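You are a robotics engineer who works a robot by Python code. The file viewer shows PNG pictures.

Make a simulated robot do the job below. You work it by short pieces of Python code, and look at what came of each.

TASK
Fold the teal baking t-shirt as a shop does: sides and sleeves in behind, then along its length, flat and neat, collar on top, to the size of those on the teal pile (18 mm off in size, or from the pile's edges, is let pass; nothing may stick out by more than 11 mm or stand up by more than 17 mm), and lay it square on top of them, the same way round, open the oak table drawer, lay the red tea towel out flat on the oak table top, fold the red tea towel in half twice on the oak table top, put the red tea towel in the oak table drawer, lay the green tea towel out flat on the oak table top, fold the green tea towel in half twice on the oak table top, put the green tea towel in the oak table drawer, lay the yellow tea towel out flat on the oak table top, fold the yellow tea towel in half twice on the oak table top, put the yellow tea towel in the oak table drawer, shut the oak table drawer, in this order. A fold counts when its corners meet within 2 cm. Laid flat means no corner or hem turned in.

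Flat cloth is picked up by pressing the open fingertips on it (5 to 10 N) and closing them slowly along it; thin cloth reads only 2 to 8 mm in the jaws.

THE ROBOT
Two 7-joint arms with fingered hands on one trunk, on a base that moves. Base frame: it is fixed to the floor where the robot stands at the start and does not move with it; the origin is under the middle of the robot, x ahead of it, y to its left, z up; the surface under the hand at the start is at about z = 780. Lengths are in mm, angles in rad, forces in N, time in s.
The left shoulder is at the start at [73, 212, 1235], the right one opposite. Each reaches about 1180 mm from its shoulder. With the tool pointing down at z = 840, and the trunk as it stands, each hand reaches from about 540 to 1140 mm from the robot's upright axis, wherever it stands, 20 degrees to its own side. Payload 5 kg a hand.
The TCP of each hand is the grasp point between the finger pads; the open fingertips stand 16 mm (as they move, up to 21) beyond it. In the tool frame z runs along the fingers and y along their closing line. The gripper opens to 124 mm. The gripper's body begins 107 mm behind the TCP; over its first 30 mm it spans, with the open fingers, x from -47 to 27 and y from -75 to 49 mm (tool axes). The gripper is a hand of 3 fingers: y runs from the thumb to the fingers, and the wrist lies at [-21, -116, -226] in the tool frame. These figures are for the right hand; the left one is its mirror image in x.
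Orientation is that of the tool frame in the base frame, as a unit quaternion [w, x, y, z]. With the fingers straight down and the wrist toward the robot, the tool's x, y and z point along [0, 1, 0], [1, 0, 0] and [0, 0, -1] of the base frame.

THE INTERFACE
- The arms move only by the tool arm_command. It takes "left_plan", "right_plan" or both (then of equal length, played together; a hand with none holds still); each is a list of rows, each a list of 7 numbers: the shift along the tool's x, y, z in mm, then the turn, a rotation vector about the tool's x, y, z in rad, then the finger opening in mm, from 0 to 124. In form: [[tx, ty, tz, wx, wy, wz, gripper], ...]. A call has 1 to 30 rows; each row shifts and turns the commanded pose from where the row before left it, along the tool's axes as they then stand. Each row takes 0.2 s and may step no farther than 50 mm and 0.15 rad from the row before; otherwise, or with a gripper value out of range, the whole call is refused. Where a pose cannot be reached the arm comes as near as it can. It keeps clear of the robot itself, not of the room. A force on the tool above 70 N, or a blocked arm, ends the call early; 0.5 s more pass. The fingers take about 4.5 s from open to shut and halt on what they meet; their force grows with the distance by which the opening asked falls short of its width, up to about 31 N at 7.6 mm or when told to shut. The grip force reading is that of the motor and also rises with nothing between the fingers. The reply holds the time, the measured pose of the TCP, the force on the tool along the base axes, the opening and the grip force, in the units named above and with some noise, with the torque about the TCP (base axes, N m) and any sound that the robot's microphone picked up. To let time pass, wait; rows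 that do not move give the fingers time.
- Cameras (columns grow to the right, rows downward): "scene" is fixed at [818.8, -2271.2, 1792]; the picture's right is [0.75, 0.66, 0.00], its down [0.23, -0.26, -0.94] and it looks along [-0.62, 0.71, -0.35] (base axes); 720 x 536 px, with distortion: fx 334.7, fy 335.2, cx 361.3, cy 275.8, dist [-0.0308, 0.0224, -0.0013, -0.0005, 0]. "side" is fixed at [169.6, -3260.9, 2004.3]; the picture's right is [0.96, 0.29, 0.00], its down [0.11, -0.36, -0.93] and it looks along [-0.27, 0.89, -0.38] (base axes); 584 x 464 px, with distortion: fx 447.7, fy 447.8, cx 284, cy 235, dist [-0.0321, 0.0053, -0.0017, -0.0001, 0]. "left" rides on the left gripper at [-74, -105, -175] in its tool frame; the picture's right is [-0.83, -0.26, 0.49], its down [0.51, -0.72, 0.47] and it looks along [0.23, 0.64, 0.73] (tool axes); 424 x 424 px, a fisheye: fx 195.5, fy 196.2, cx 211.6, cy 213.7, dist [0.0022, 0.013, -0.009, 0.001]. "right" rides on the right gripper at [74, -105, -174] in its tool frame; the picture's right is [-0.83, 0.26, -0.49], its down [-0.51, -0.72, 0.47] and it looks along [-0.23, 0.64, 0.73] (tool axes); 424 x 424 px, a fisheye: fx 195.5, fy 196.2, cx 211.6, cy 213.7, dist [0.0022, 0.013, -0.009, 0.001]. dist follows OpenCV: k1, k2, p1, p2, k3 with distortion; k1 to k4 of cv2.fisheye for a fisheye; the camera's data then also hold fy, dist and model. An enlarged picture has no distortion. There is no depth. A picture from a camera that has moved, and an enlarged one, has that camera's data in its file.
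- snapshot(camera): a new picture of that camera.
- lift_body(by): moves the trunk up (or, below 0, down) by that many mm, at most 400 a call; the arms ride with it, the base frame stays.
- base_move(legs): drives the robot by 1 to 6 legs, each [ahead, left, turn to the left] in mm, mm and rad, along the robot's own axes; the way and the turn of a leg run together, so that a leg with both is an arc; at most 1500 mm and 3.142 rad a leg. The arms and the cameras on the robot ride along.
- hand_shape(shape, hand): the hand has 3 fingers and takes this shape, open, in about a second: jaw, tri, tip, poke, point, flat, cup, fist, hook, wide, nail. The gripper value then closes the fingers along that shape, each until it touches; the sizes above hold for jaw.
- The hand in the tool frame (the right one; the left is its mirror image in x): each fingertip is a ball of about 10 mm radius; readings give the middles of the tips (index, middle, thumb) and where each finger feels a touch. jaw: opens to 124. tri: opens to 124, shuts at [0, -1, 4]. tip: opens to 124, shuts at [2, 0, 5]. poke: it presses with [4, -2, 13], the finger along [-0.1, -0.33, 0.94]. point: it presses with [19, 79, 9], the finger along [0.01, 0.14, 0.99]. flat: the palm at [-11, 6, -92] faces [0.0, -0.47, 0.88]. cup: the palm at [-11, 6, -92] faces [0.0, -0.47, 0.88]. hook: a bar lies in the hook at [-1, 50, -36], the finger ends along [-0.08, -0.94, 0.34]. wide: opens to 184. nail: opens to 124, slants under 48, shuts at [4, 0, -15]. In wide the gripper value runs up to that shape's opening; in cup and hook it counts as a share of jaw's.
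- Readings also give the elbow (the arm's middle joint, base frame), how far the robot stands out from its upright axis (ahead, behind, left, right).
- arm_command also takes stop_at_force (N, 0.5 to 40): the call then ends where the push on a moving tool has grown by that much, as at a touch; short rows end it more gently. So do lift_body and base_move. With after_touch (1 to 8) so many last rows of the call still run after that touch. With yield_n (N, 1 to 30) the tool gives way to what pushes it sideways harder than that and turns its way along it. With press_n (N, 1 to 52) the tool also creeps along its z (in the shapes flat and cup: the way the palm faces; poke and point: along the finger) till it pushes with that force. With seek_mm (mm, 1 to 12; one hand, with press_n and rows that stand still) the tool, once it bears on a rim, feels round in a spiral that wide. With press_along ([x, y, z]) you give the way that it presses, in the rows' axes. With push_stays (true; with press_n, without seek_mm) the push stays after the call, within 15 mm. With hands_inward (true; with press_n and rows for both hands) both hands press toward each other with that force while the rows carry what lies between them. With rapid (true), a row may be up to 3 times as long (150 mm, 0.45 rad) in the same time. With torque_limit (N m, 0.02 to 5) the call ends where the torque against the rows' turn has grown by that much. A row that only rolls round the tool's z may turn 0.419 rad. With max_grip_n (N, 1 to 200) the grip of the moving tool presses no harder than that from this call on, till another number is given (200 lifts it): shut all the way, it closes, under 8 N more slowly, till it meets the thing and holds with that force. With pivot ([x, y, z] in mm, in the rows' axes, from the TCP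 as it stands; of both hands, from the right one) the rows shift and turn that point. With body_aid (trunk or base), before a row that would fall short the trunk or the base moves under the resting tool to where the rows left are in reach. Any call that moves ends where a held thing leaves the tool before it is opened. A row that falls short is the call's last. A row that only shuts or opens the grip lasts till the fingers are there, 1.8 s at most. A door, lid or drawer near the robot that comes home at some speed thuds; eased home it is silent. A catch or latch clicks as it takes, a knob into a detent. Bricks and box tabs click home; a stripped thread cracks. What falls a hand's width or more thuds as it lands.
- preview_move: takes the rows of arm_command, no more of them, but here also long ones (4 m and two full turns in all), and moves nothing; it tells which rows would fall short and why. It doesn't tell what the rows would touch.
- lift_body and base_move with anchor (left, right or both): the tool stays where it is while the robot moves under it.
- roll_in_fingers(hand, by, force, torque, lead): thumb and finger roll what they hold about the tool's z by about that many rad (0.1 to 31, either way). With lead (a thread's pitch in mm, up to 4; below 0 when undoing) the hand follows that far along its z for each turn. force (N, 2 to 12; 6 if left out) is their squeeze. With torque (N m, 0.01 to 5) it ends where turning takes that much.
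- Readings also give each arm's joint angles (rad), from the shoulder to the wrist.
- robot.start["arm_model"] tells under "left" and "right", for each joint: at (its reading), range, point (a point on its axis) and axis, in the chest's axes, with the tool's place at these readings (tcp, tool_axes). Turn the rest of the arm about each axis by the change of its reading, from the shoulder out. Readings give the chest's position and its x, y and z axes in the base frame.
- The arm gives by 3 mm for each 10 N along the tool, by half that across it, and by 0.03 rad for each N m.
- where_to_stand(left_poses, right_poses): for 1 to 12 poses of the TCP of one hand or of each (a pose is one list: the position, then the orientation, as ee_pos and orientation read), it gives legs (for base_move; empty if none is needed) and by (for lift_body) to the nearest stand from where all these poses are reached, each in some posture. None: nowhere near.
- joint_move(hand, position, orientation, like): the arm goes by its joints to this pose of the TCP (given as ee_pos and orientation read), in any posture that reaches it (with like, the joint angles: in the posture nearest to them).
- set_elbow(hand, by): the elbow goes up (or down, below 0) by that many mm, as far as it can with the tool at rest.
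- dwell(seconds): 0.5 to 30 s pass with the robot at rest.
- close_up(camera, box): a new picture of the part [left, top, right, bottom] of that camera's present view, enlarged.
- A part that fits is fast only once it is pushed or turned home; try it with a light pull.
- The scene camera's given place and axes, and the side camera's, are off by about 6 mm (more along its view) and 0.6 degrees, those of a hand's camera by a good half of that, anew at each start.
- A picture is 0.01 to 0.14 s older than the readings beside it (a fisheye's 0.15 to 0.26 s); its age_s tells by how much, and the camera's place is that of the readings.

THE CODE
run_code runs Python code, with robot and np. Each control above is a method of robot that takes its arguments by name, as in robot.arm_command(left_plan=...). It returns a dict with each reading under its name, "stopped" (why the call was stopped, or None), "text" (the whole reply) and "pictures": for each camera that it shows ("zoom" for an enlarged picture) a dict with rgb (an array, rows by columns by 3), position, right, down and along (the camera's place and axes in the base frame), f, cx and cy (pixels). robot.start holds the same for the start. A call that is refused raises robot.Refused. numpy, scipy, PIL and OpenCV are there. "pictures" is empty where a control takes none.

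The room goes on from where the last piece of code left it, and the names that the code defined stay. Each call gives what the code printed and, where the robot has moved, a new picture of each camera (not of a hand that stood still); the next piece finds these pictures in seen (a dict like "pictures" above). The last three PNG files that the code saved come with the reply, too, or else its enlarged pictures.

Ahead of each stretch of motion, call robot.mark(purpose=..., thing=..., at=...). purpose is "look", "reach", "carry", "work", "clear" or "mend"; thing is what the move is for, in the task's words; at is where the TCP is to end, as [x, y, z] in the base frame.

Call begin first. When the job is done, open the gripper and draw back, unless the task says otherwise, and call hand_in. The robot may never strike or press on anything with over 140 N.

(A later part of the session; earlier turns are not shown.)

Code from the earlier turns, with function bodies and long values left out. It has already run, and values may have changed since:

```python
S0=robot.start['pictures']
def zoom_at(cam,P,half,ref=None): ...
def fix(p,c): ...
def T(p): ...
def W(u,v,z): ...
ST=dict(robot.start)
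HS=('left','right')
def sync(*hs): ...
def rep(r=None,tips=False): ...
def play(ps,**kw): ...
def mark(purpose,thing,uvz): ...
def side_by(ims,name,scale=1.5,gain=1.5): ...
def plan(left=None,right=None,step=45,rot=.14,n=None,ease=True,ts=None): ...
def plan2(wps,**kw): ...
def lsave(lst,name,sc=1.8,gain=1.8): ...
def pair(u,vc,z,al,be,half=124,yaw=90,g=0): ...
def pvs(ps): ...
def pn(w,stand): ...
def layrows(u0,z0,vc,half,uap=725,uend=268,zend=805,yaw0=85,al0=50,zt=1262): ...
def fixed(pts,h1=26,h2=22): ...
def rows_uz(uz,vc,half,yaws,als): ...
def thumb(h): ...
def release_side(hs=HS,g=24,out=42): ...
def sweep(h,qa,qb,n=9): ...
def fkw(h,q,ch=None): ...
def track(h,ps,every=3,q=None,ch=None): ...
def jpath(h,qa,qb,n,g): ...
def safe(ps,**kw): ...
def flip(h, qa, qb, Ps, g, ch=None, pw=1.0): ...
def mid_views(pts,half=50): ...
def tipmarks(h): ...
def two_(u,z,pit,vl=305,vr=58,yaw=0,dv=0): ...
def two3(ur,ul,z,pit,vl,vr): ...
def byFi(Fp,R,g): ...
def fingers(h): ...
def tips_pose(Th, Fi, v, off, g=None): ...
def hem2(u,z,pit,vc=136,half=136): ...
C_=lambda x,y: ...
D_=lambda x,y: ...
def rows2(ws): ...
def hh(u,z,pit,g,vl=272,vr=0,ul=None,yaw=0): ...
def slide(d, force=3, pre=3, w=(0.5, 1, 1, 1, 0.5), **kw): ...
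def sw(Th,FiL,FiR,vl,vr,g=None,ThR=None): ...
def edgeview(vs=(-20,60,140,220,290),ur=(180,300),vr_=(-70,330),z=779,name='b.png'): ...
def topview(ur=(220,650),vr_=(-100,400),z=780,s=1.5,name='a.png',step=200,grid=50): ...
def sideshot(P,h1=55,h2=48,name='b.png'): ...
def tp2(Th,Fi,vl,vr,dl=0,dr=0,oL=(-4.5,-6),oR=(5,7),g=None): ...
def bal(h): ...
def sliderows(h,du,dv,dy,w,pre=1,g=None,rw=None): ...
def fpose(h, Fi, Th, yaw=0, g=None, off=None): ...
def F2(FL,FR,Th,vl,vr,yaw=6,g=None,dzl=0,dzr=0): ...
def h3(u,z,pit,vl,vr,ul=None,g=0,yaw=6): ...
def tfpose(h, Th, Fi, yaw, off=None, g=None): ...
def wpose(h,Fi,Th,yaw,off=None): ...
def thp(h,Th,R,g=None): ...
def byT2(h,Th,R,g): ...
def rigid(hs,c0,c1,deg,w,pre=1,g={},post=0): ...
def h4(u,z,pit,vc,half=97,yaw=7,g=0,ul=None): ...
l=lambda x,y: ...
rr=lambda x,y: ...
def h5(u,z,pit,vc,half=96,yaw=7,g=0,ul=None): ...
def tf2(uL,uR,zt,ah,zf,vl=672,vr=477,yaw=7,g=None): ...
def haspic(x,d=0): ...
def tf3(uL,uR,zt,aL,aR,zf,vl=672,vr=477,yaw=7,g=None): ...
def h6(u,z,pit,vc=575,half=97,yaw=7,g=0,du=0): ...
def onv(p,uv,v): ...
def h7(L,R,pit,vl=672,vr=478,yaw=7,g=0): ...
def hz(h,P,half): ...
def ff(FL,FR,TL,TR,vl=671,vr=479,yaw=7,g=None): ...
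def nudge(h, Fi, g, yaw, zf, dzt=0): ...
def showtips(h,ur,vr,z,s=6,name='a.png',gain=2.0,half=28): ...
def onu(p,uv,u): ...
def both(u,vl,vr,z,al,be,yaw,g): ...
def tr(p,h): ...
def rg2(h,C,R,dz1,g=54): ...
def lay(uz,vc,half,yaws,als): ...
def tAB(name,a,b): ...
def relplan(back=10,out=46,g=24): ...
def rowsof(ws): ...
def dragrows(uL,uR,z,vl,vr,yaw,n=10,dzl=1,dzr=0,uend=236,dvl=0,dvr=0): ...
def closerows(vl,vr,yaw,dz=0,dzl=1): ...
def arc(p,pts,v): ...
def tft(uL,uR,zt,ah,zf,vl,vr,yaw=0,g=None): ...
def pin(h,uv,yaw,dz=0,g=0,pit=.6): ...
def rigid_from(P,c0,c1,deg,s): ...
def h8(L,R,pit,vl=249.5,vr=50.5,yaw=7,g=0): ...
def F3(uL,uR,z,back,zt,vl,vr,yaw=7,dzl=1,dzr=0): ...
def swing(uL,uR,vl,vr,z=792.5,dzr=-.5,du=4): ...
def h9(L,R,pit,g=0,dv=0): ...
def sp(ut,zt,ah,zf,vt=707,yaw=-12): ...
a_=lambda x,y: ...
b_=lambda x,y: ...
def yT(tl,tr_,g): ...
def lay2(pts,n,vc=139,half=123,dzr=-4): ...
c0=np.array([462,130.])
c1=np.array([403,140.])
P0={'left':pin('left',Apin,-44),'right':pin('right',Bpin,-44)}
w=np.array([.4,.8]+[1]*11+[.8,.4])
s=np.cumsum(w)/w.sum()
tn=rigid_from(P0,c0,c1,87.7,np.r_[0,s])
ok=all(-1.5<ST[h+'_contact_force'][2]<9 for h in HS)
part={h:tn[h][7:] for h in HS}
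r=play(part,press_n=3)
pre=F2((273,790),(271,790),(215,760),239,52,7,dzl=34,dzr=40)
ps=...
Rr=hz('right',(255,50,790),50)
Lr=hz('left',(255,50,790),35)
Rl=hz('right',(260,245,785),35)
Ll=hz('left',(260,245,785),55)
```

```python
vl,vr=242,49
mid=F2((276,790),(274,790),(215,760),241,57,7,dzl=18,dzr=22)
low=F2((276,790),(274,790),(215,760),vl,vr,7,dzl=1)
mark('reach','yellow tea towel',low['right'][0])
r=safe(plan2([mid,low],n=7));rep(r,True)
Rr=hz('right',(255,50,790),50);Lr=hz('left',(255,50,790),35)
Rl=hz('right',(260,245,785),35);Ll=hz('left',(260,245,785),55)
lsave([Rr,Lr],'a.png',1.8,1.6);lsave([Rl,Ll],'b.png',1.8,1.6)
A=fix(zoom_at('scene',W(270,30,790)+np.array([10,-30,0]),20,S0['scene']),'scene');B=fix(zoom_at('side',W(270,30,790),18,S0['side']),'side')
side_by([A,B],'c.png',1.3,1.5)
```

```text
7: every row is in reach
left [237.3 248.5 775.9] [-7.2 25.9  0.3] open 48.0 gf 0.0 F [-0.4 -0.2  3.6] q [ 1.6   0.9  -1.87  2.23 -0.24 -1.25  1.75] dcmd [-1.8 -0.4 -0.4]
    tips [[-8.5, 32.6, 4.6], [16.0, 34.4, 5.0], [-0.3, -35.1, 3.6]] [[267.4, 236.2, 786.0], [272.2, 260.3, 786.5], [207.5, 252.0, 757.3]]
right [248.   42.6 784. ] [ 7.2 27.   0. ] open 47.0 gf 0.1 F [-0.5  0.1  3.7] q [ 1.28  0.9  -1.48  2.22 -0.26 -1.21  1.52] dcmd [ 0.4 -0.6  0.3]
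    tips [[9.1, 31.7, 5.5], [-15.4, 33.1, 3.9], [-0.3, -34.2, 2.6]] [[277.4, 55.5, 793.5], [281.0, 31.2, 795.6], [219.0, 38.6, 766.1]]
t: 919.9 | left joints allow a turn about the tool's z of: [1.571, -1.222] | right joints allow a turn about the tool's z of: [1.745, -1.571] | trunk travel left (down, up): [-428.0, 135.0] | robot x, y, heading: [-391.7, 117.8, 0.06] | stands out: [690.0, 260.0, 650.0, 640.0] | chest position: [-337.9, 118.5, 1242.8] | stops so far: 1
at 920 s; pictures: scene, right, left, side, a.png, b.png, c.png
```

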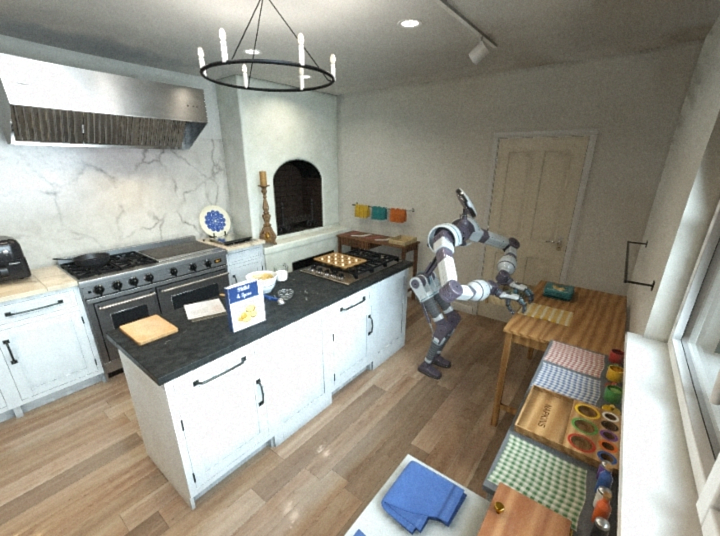

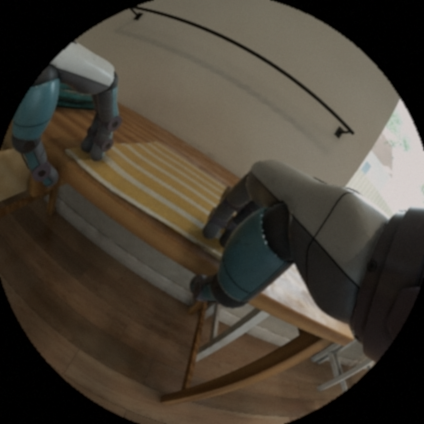

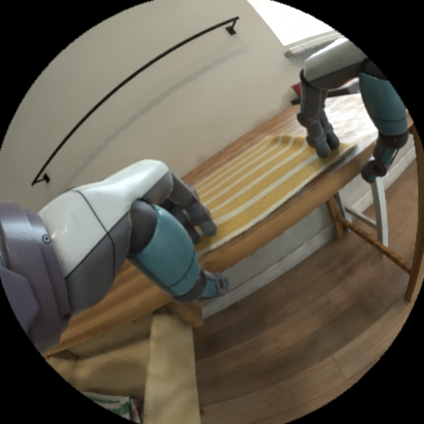

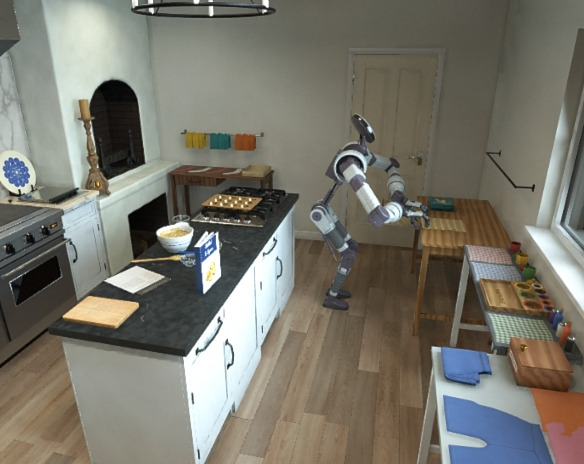

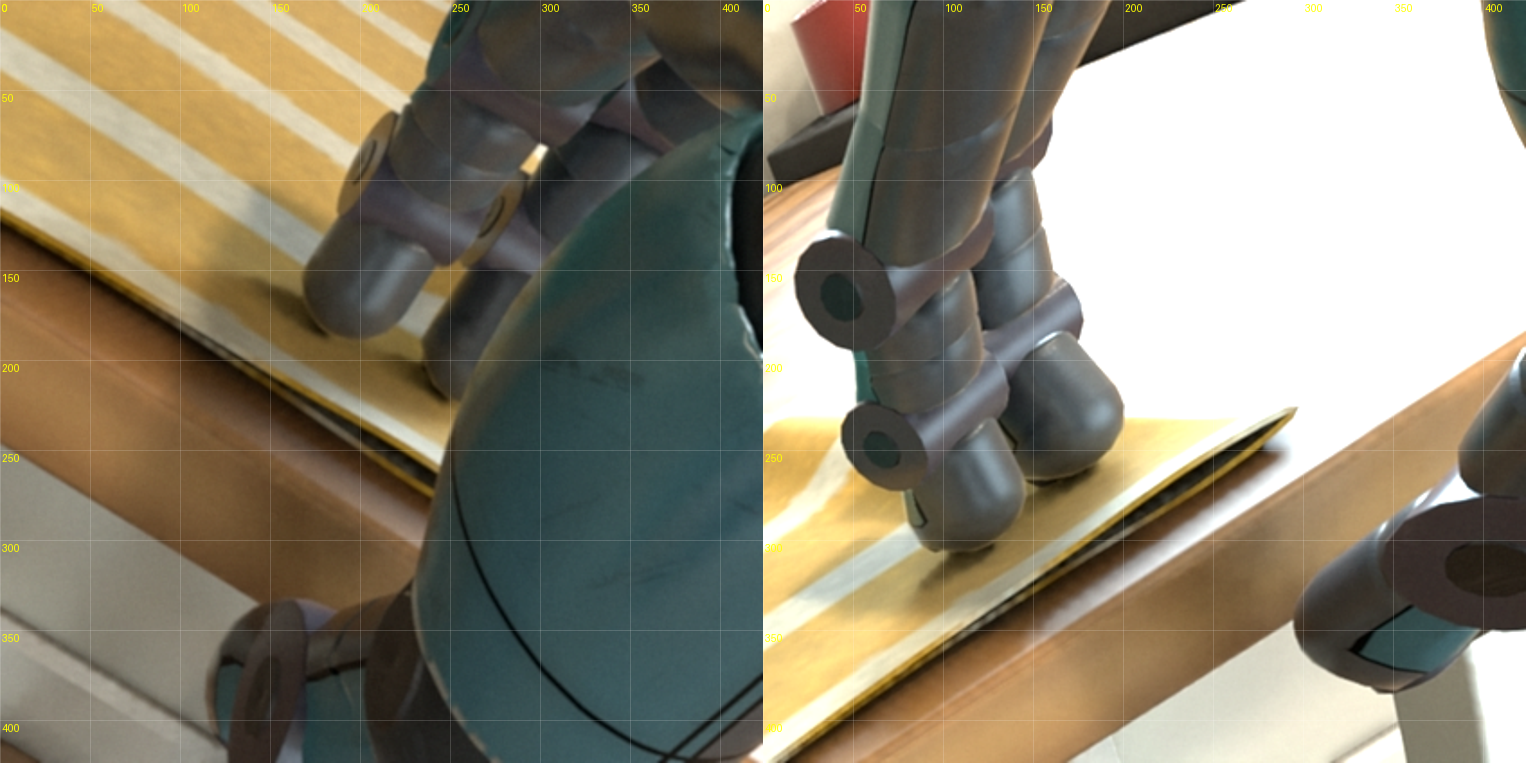

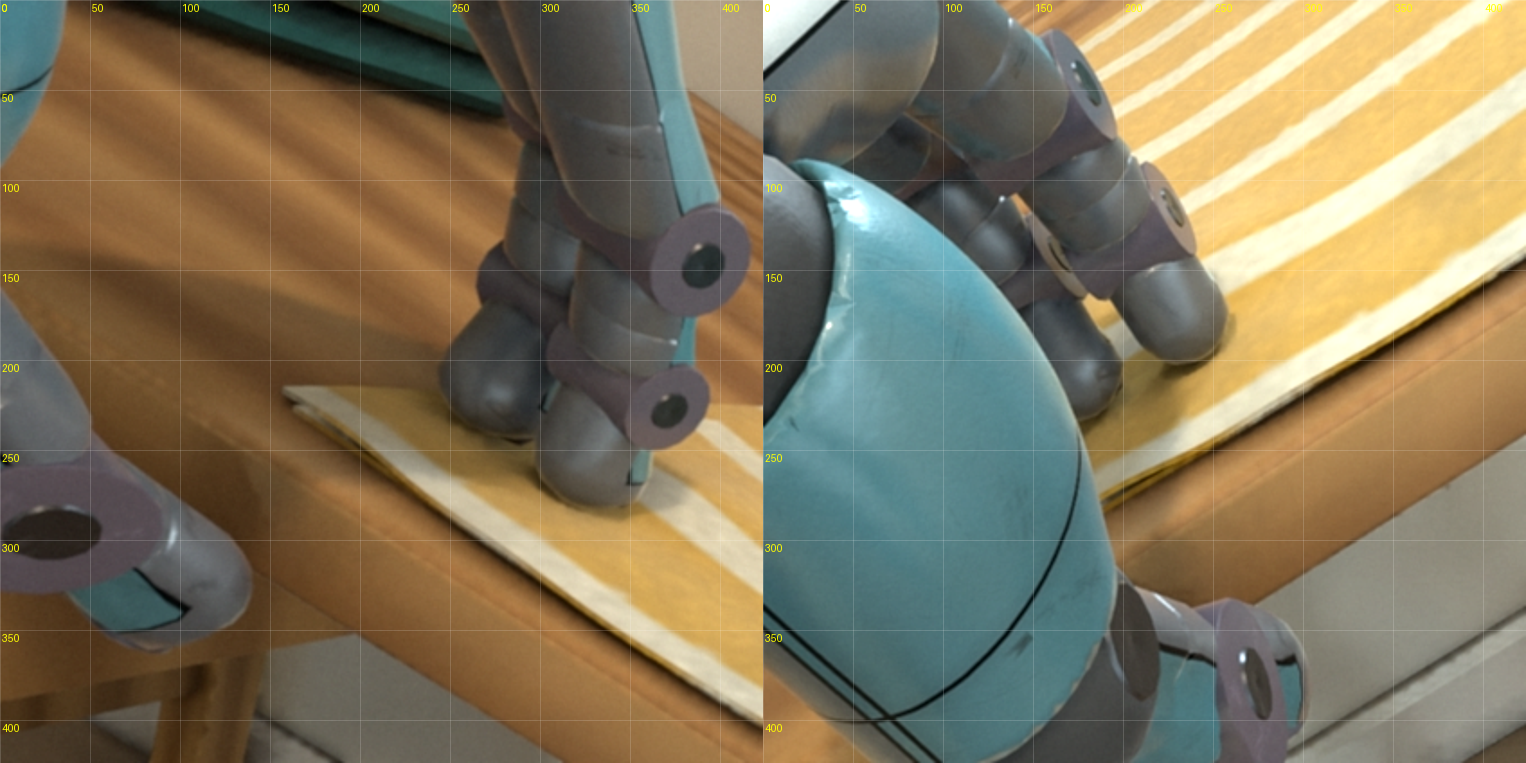

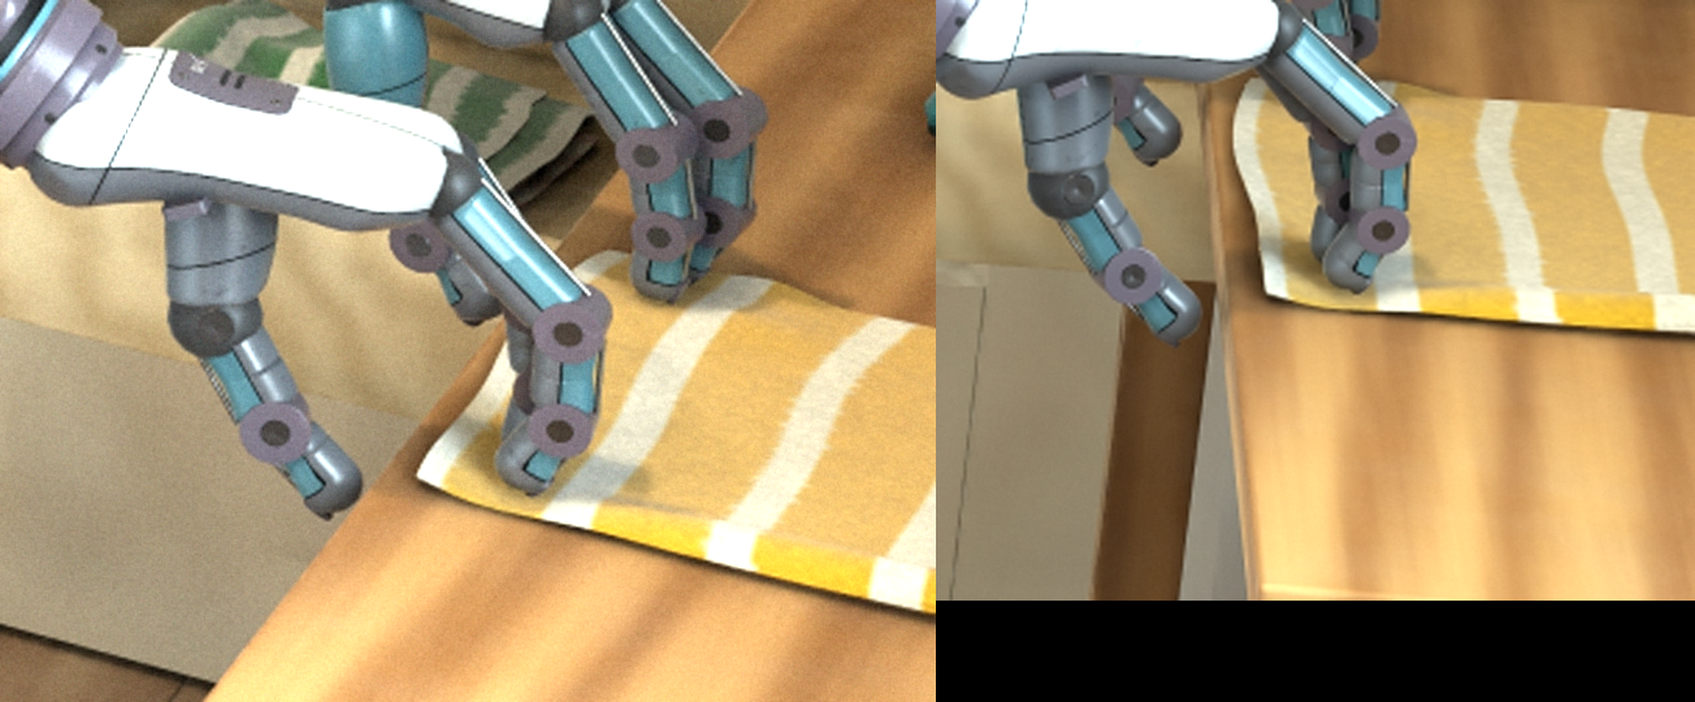

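```python
mark('work','yellow tea towel',(225,45,785))
r=safe(dragrows(276,274,790,vl,vr,7,n=9));rep(r,True)
Lr=hz('left',(225,50,780),35);Rl=hz('right',(225,245,780),35)
lsave([Rl,Lr],'a.png',1.8,1.6)
```

```text
9: every row is in reach
left [216.4 246.3 773.8] [-7.5 54.6  0.3] open 19.0 gf 9.3 F [-0.2 -0.5  1.2] q [ 1.38  0.86 -1.94  2.12 -1.   -1.45  1.99] dcmd [-1.2 -0.4 -1.1]
    tips [[-9.6, 19.6, 5.2], [15.0, 18.6, 4.4], [0.1, -20.1, 2.8]] [[230.6, 234.7, 786.7], [232.5, 259.3, 786.5], [207.1, 247.6, 755.8]]
right [227.7  44.8 781.9] [ 7.4 54.7 -0.4] open 17.1 gf 0.0 F [-0.3 -1.   2.2] q [ 1.06  0.87 -1.53  2.12 -1.05 -1.26  1.84] dcmd [ 0.6 -0.5 -0.5]
    tips [[8.3, 18.4, 4.7], [-16.5, 18.9, 4.9], [0.1, -15.7, 2.5]] [[241.0, 54.8, 794.2], [244.6, 30.3, 794.6], [220.7, 43.9, 767.6]]
t: 922.2 | left joints allow a turn about the tool's z of: [4.887, -3.316] | right joints allow a turn about the tool's z of: [3.316, -5.061] | trunk travel left (down, up): [-428.0, 135.0] | robot x, y, heading: [-391.6, 117.8, 0.06] | stands out: [640.0, 260.0, 640.0, 630.0] | chest position: [-337.4, 118.5, 1243.1] | stops so far: 1
at 922 s; pictures: scene, right, left, side, a.png
```

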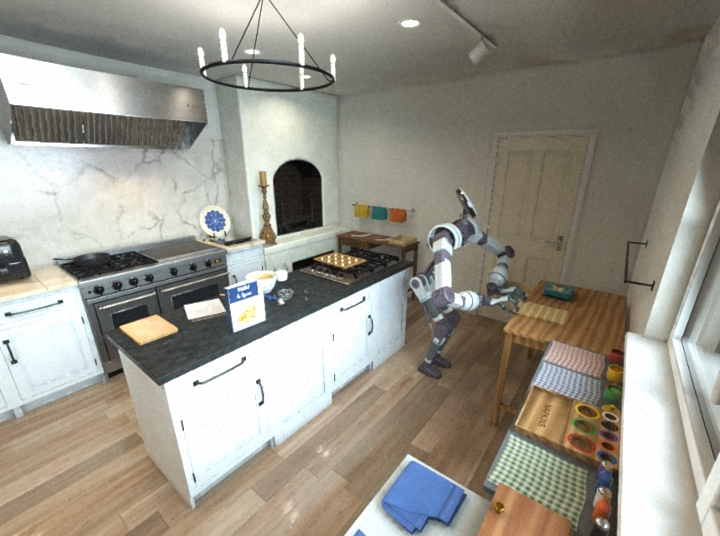

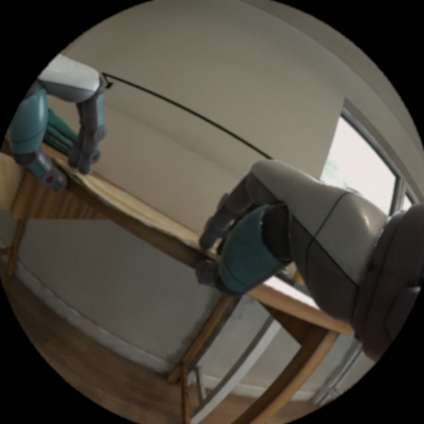

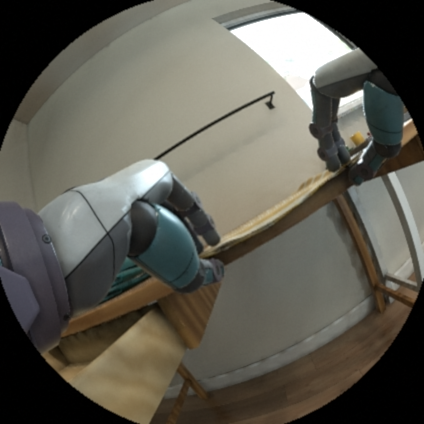

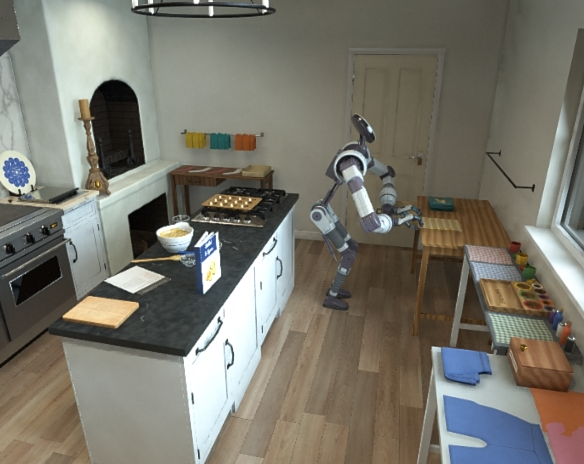

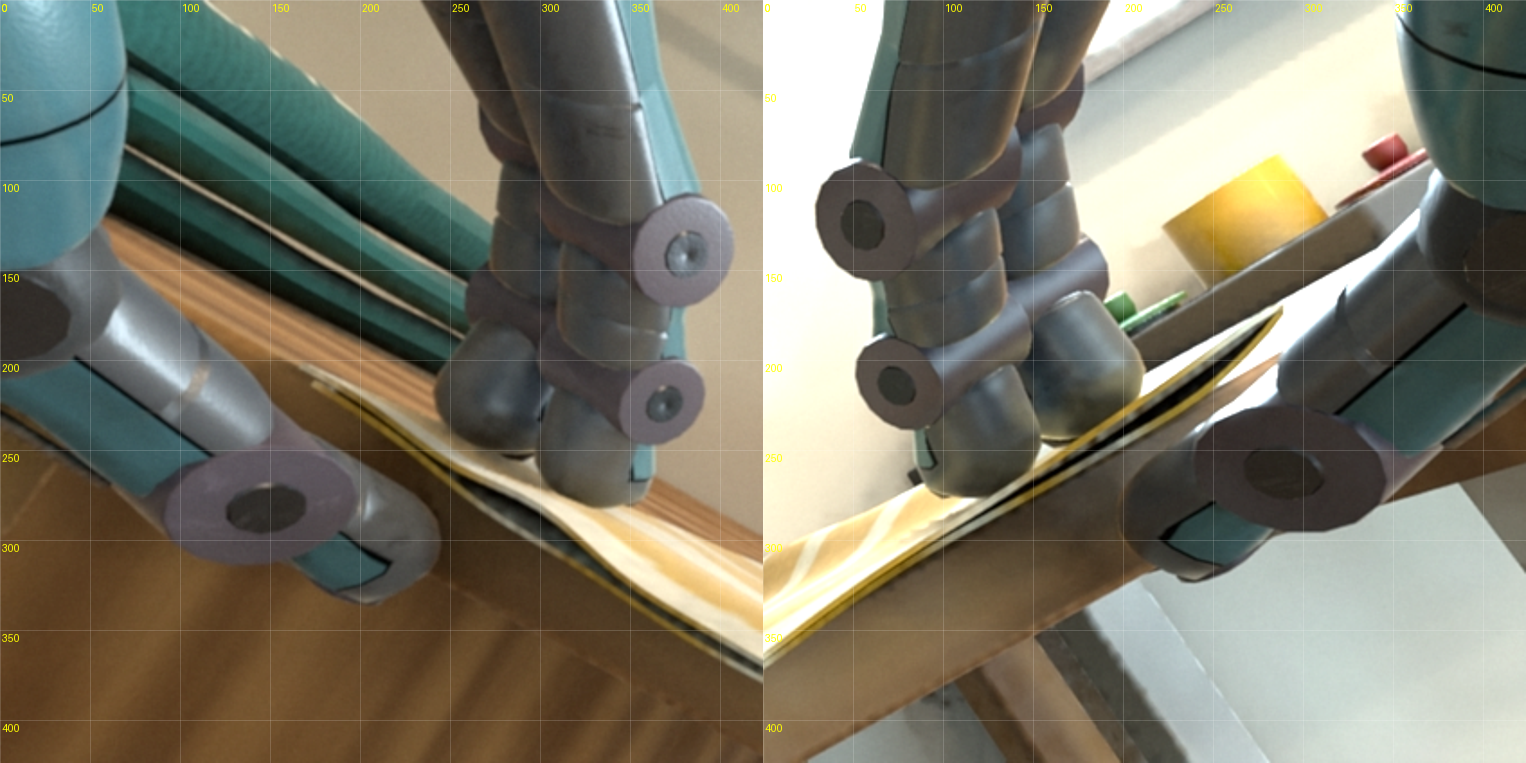

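```python
r=safe(closerows(vl,vr,7,dz=1.5),max_grip_n=16);rep(r,True)
Lr=hz('left',(215,50,790),35);Rl=hz('right',(215,245,790),35)
lsave([Rl,Lr],'a.png',1.8,1.6)
FX=topview((160,580),(-60,330),782,2,name='b.png')
```

```text
7: every row is in reach
left [208.8 246.1 787.2] [-7.3 55.3  0.3] open 0.0 gf 15.8 F [ 0.3 -0.8 -0.5] q [ 1.38  0.87 -1.94  2.16 -1.01 -1.47  1.97] dcmd [-1.2 -0.1 -2.1]
    tips [[-8.0, 14.0, 4.4], [15.8, 7.1, 6.1], [-0.8, -6.4, 4.2]] [[219.4, 236.7, 796.2], [219.8, 260.7, 789.6], [208.6, 245.4, 779.5]]
right [219.7  45.7 795.4] [ 6.9 56.2  0.3] open 0.0 gf 16.1 F [-0.1  0.3  0.4] q [ 1.07  0.88 -1.54  2.15 -1.07 -1.28  1.84] dcmd [ 0.2 -0.1 -1.4]
    tips [[6.9, 5.6, 6.3], [-15.0, 6.4, 5.9], [0.2, -13.3, 4.2]] [[227.2, 53.6, 796.6], [230.0, 31.9, 797.4], [215.8, 45.5, 782.0]]
t: 924.1 | left_mean force: [0.28, -0.4, -0.28] | right_mean force: [-0.08, -0.22, 0.31] | left joints allow a turn about the tool's z of: [4.887, -3.316] | right joints allow a turn about the tool's z of: [3.316, -4.887] | trunk travel left (down, up): [-428.0, 135.0] | robot x, y, heading: [-391.6, 117.8, 0.06] | stands out: [630.0, 260.0, 640.0, 630.0] | chest position: [-337.1, 118.4, 1242.6] | stops so far: 1
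at 924 s; pictures: scene, right, left, side, a.png, b.png
```

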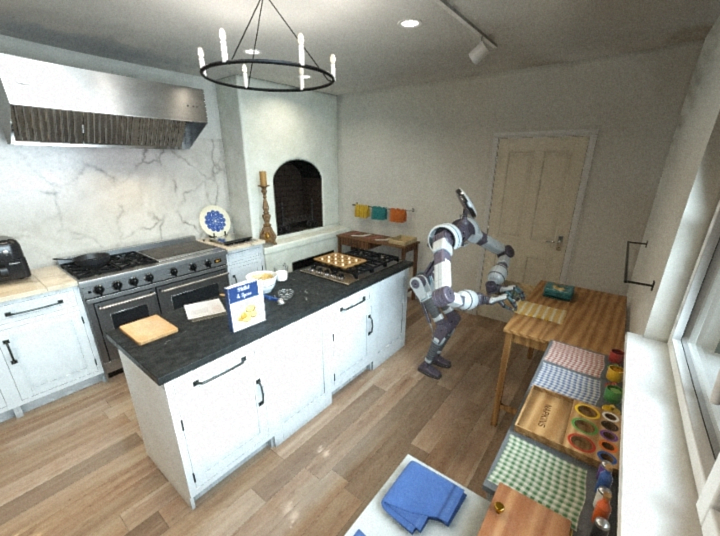

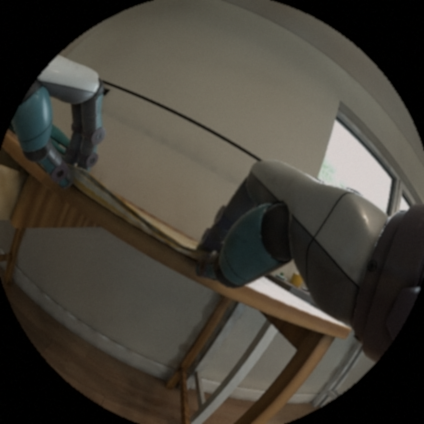

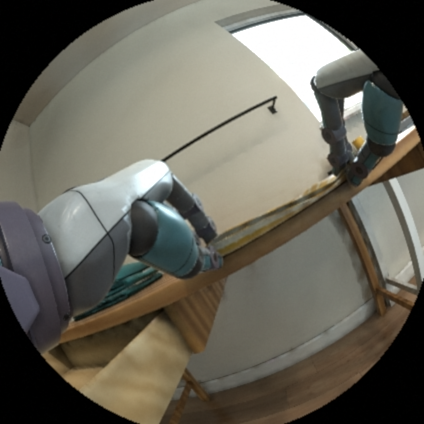

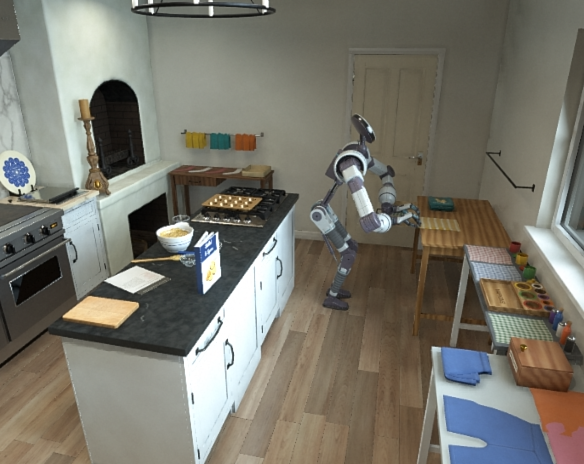

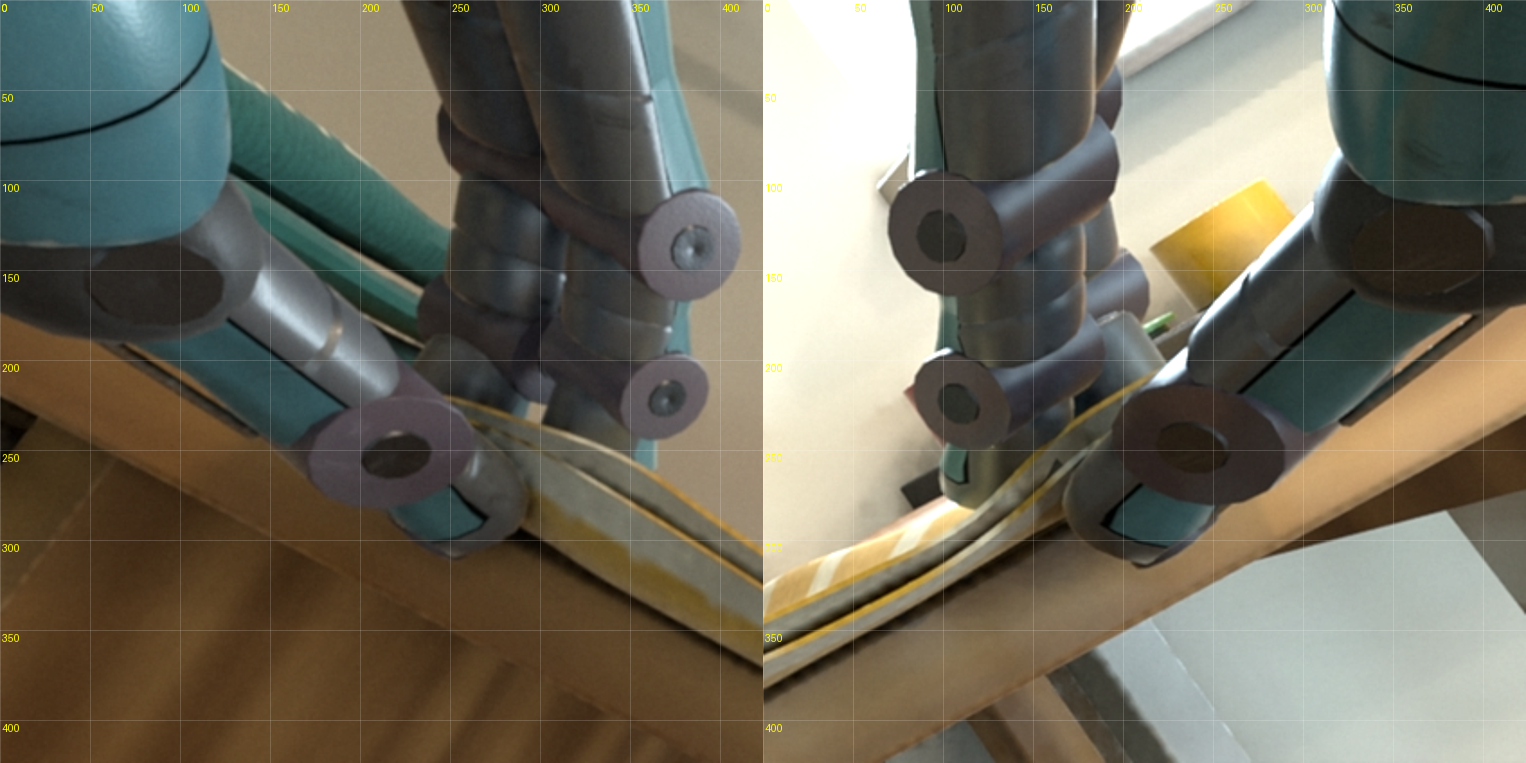

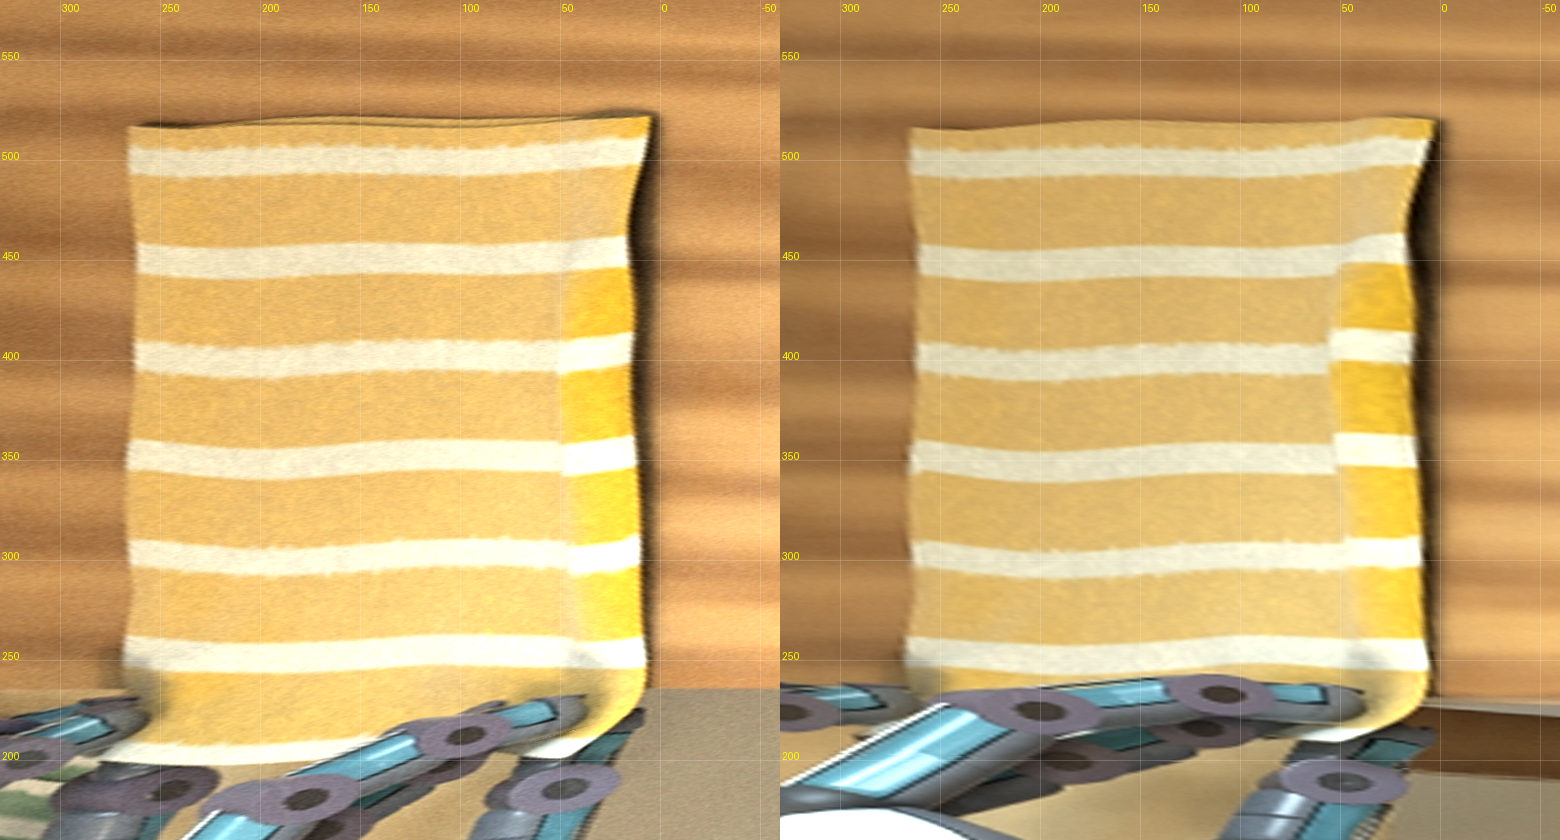

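```python
kv=dict(vl=243,vr=48)
wp=[h8((223,829),(225,830),42,**kv),h8((258,884),(262,888),22,**kv),h8((326,928),(331,935),0,**kv)]
mark('work','yellow tea towel',wp[-1]['right'][0])
ps=plan2(wp,step=30,rot=.12);r=safe(ps);rep(r)
A,B=sideshot((380,100,830),42,38)
FX=topview((200,600),(-60,330),782,1.8)
```

```text
10: every row is in reach
left [321.1 245.1 921.1] [-7.5 -0.5 -0. ] open 0.0 gf 16.3 F [-0.7 -2.2 -0.3] q [ 1.98  0.84 -1.68  2.06  0.84 -1.2   1.26] dcmd [-0.4 -0.9 -2.4]
right [336.9  45.8 941.5] [6.9 0.1 0.1] open 0.0 gf 15.5 F [-0.3  0.7  0.1] q [ 1.67  0.78 -1.26  2.03  0.78 -1.41  1.08] dcmd [ 0.9 -0.2 -0.5]
t: 926.6 | left joints allow a turn about the tool's z of: [3.84, -1.92] | right joints allow a turn about the tool's z of: [1.92, -3.84] | trunk travel left (down, up): [-428.0, 135.0] | robot x, y, heading: [-391.7, 117.8, 0.06] | stands out: [780.0, 260.0, 620.0, 610.0] | chest position: [-337.4, 118.4, 1242.8] | stops so far: 1
at 927 s; pictures: scene, right, left, side, b.png, a.png
```

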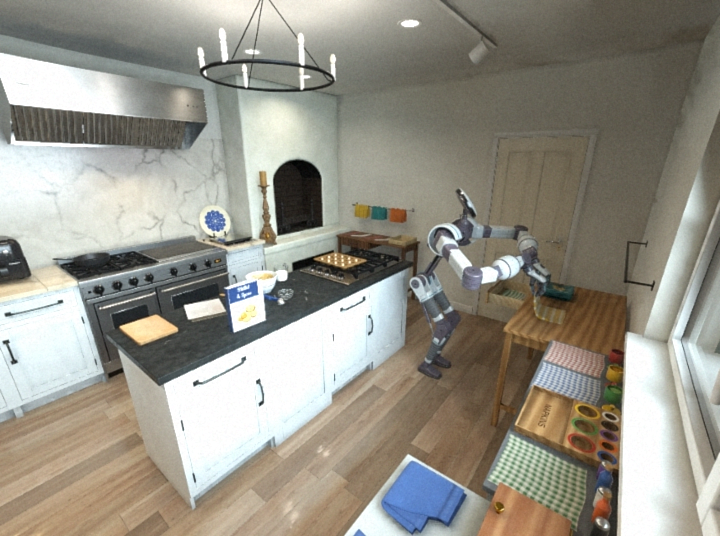

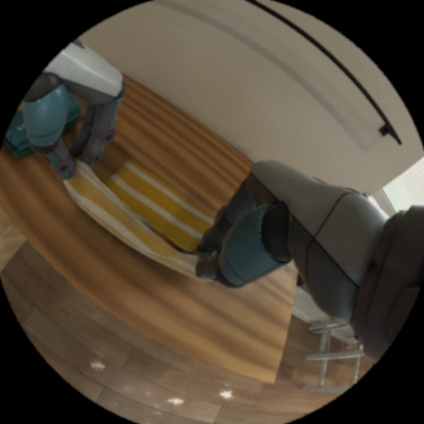

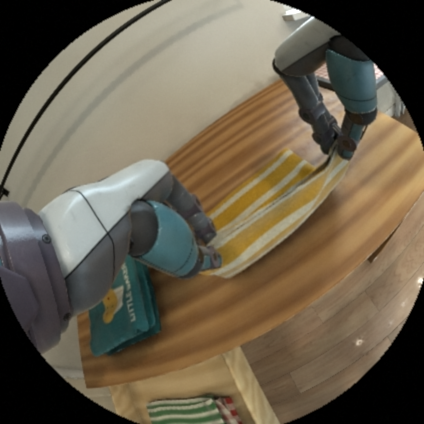

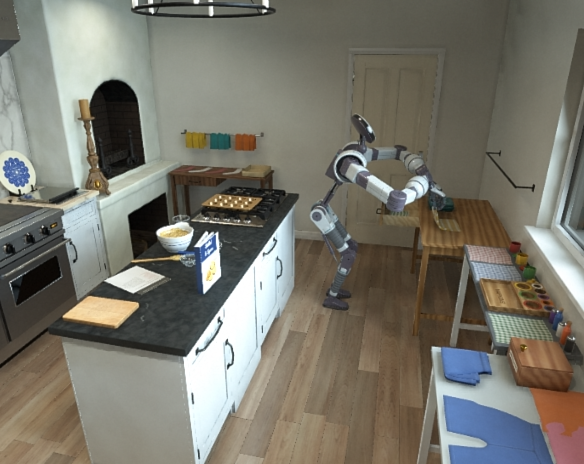

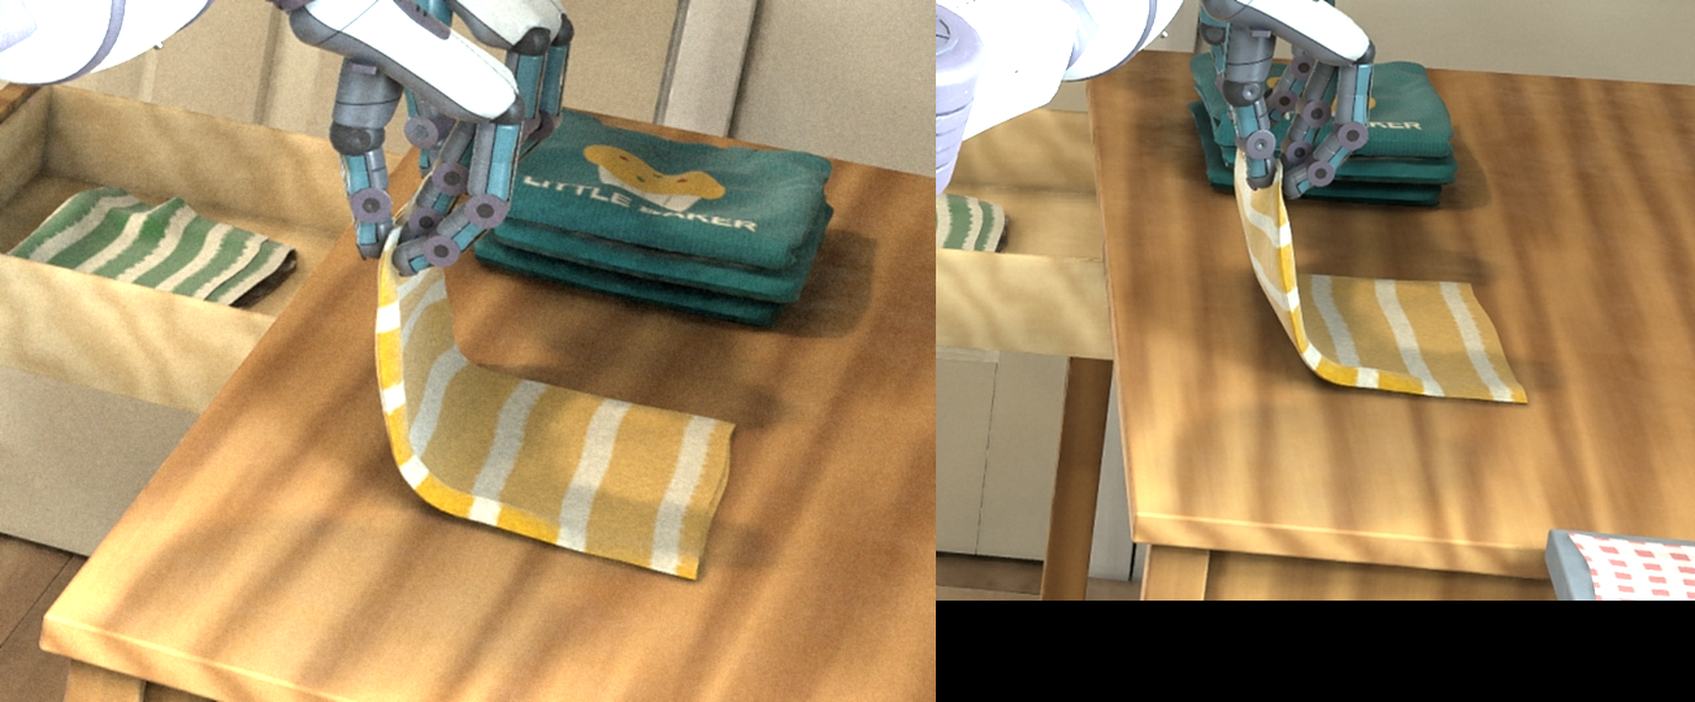

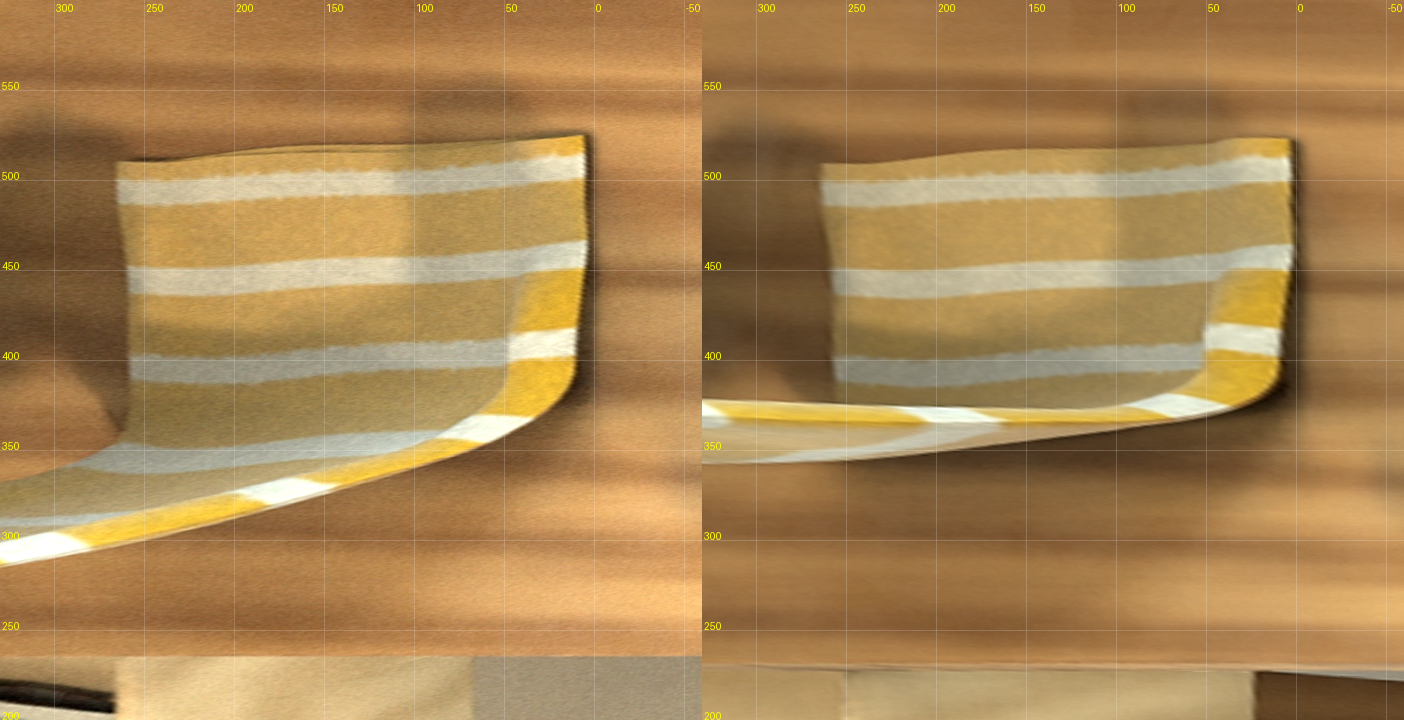

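```python
kv=dict(vl=242,vr=46.5)
wp=[h8((397,914),(408,920),-13,**kv),h8((449,869),(466,872),-20,**kv),h8((470,833),(489,835),-20,**kv)]
mark('work','yellow tea towel',wp[-1]['right'][0])
ps=plan2(wp,step=28,rot=.12);r=safe(ps);rep(r)
A,B=sideshot((430,80,810),32,28)
FX=topview((280,600),(-40,330),782,2)
Lr=hz('left',(480,50,810),40);Rl=hz('right',(465,250,810),40)
lsave([Rl,Lr],'c.png',1.8,1.6)
```

```text
9: every row is in reach
left [465. 244. 825.] [ -7.2 -20.4  -0. ] open 0.0 gf 16.0 F [-0.3 -2.2 -0.5] q [ 1.92  0.52 -1.69  1.32  1.3  -1.14  0.75] dcmd [-0.5 -1.  -3.5]
right [494.3  44.5 841.4] [  6.9 -20.2  -0.1] open 0.0 gf 15.8 F [-0.2  1.   0.2] q [ 1.72  0.45 -1.28  1.22  1.07 -1.35  0.62] dcmd [ 0.3 -0.  -0.6]
t: 929.1 | left joints allow a turn about the tool's z of: [1.571, -0.873] | right joints allow a turn about the tool's z of: [1.396, -1.396] | trunk travel left (down, up): [-428.0, 135.0] | robot x, y, heading: [-391.6, 117.8, 0.06] | stands out: [970.0, 260.0, 500.0, 480.0] | chest position: [-337.4, 118.4, 1242.8] | stops so far: 1
at 929 s; pictures: scene, right, left, side, b.png, a.png, c.png
```

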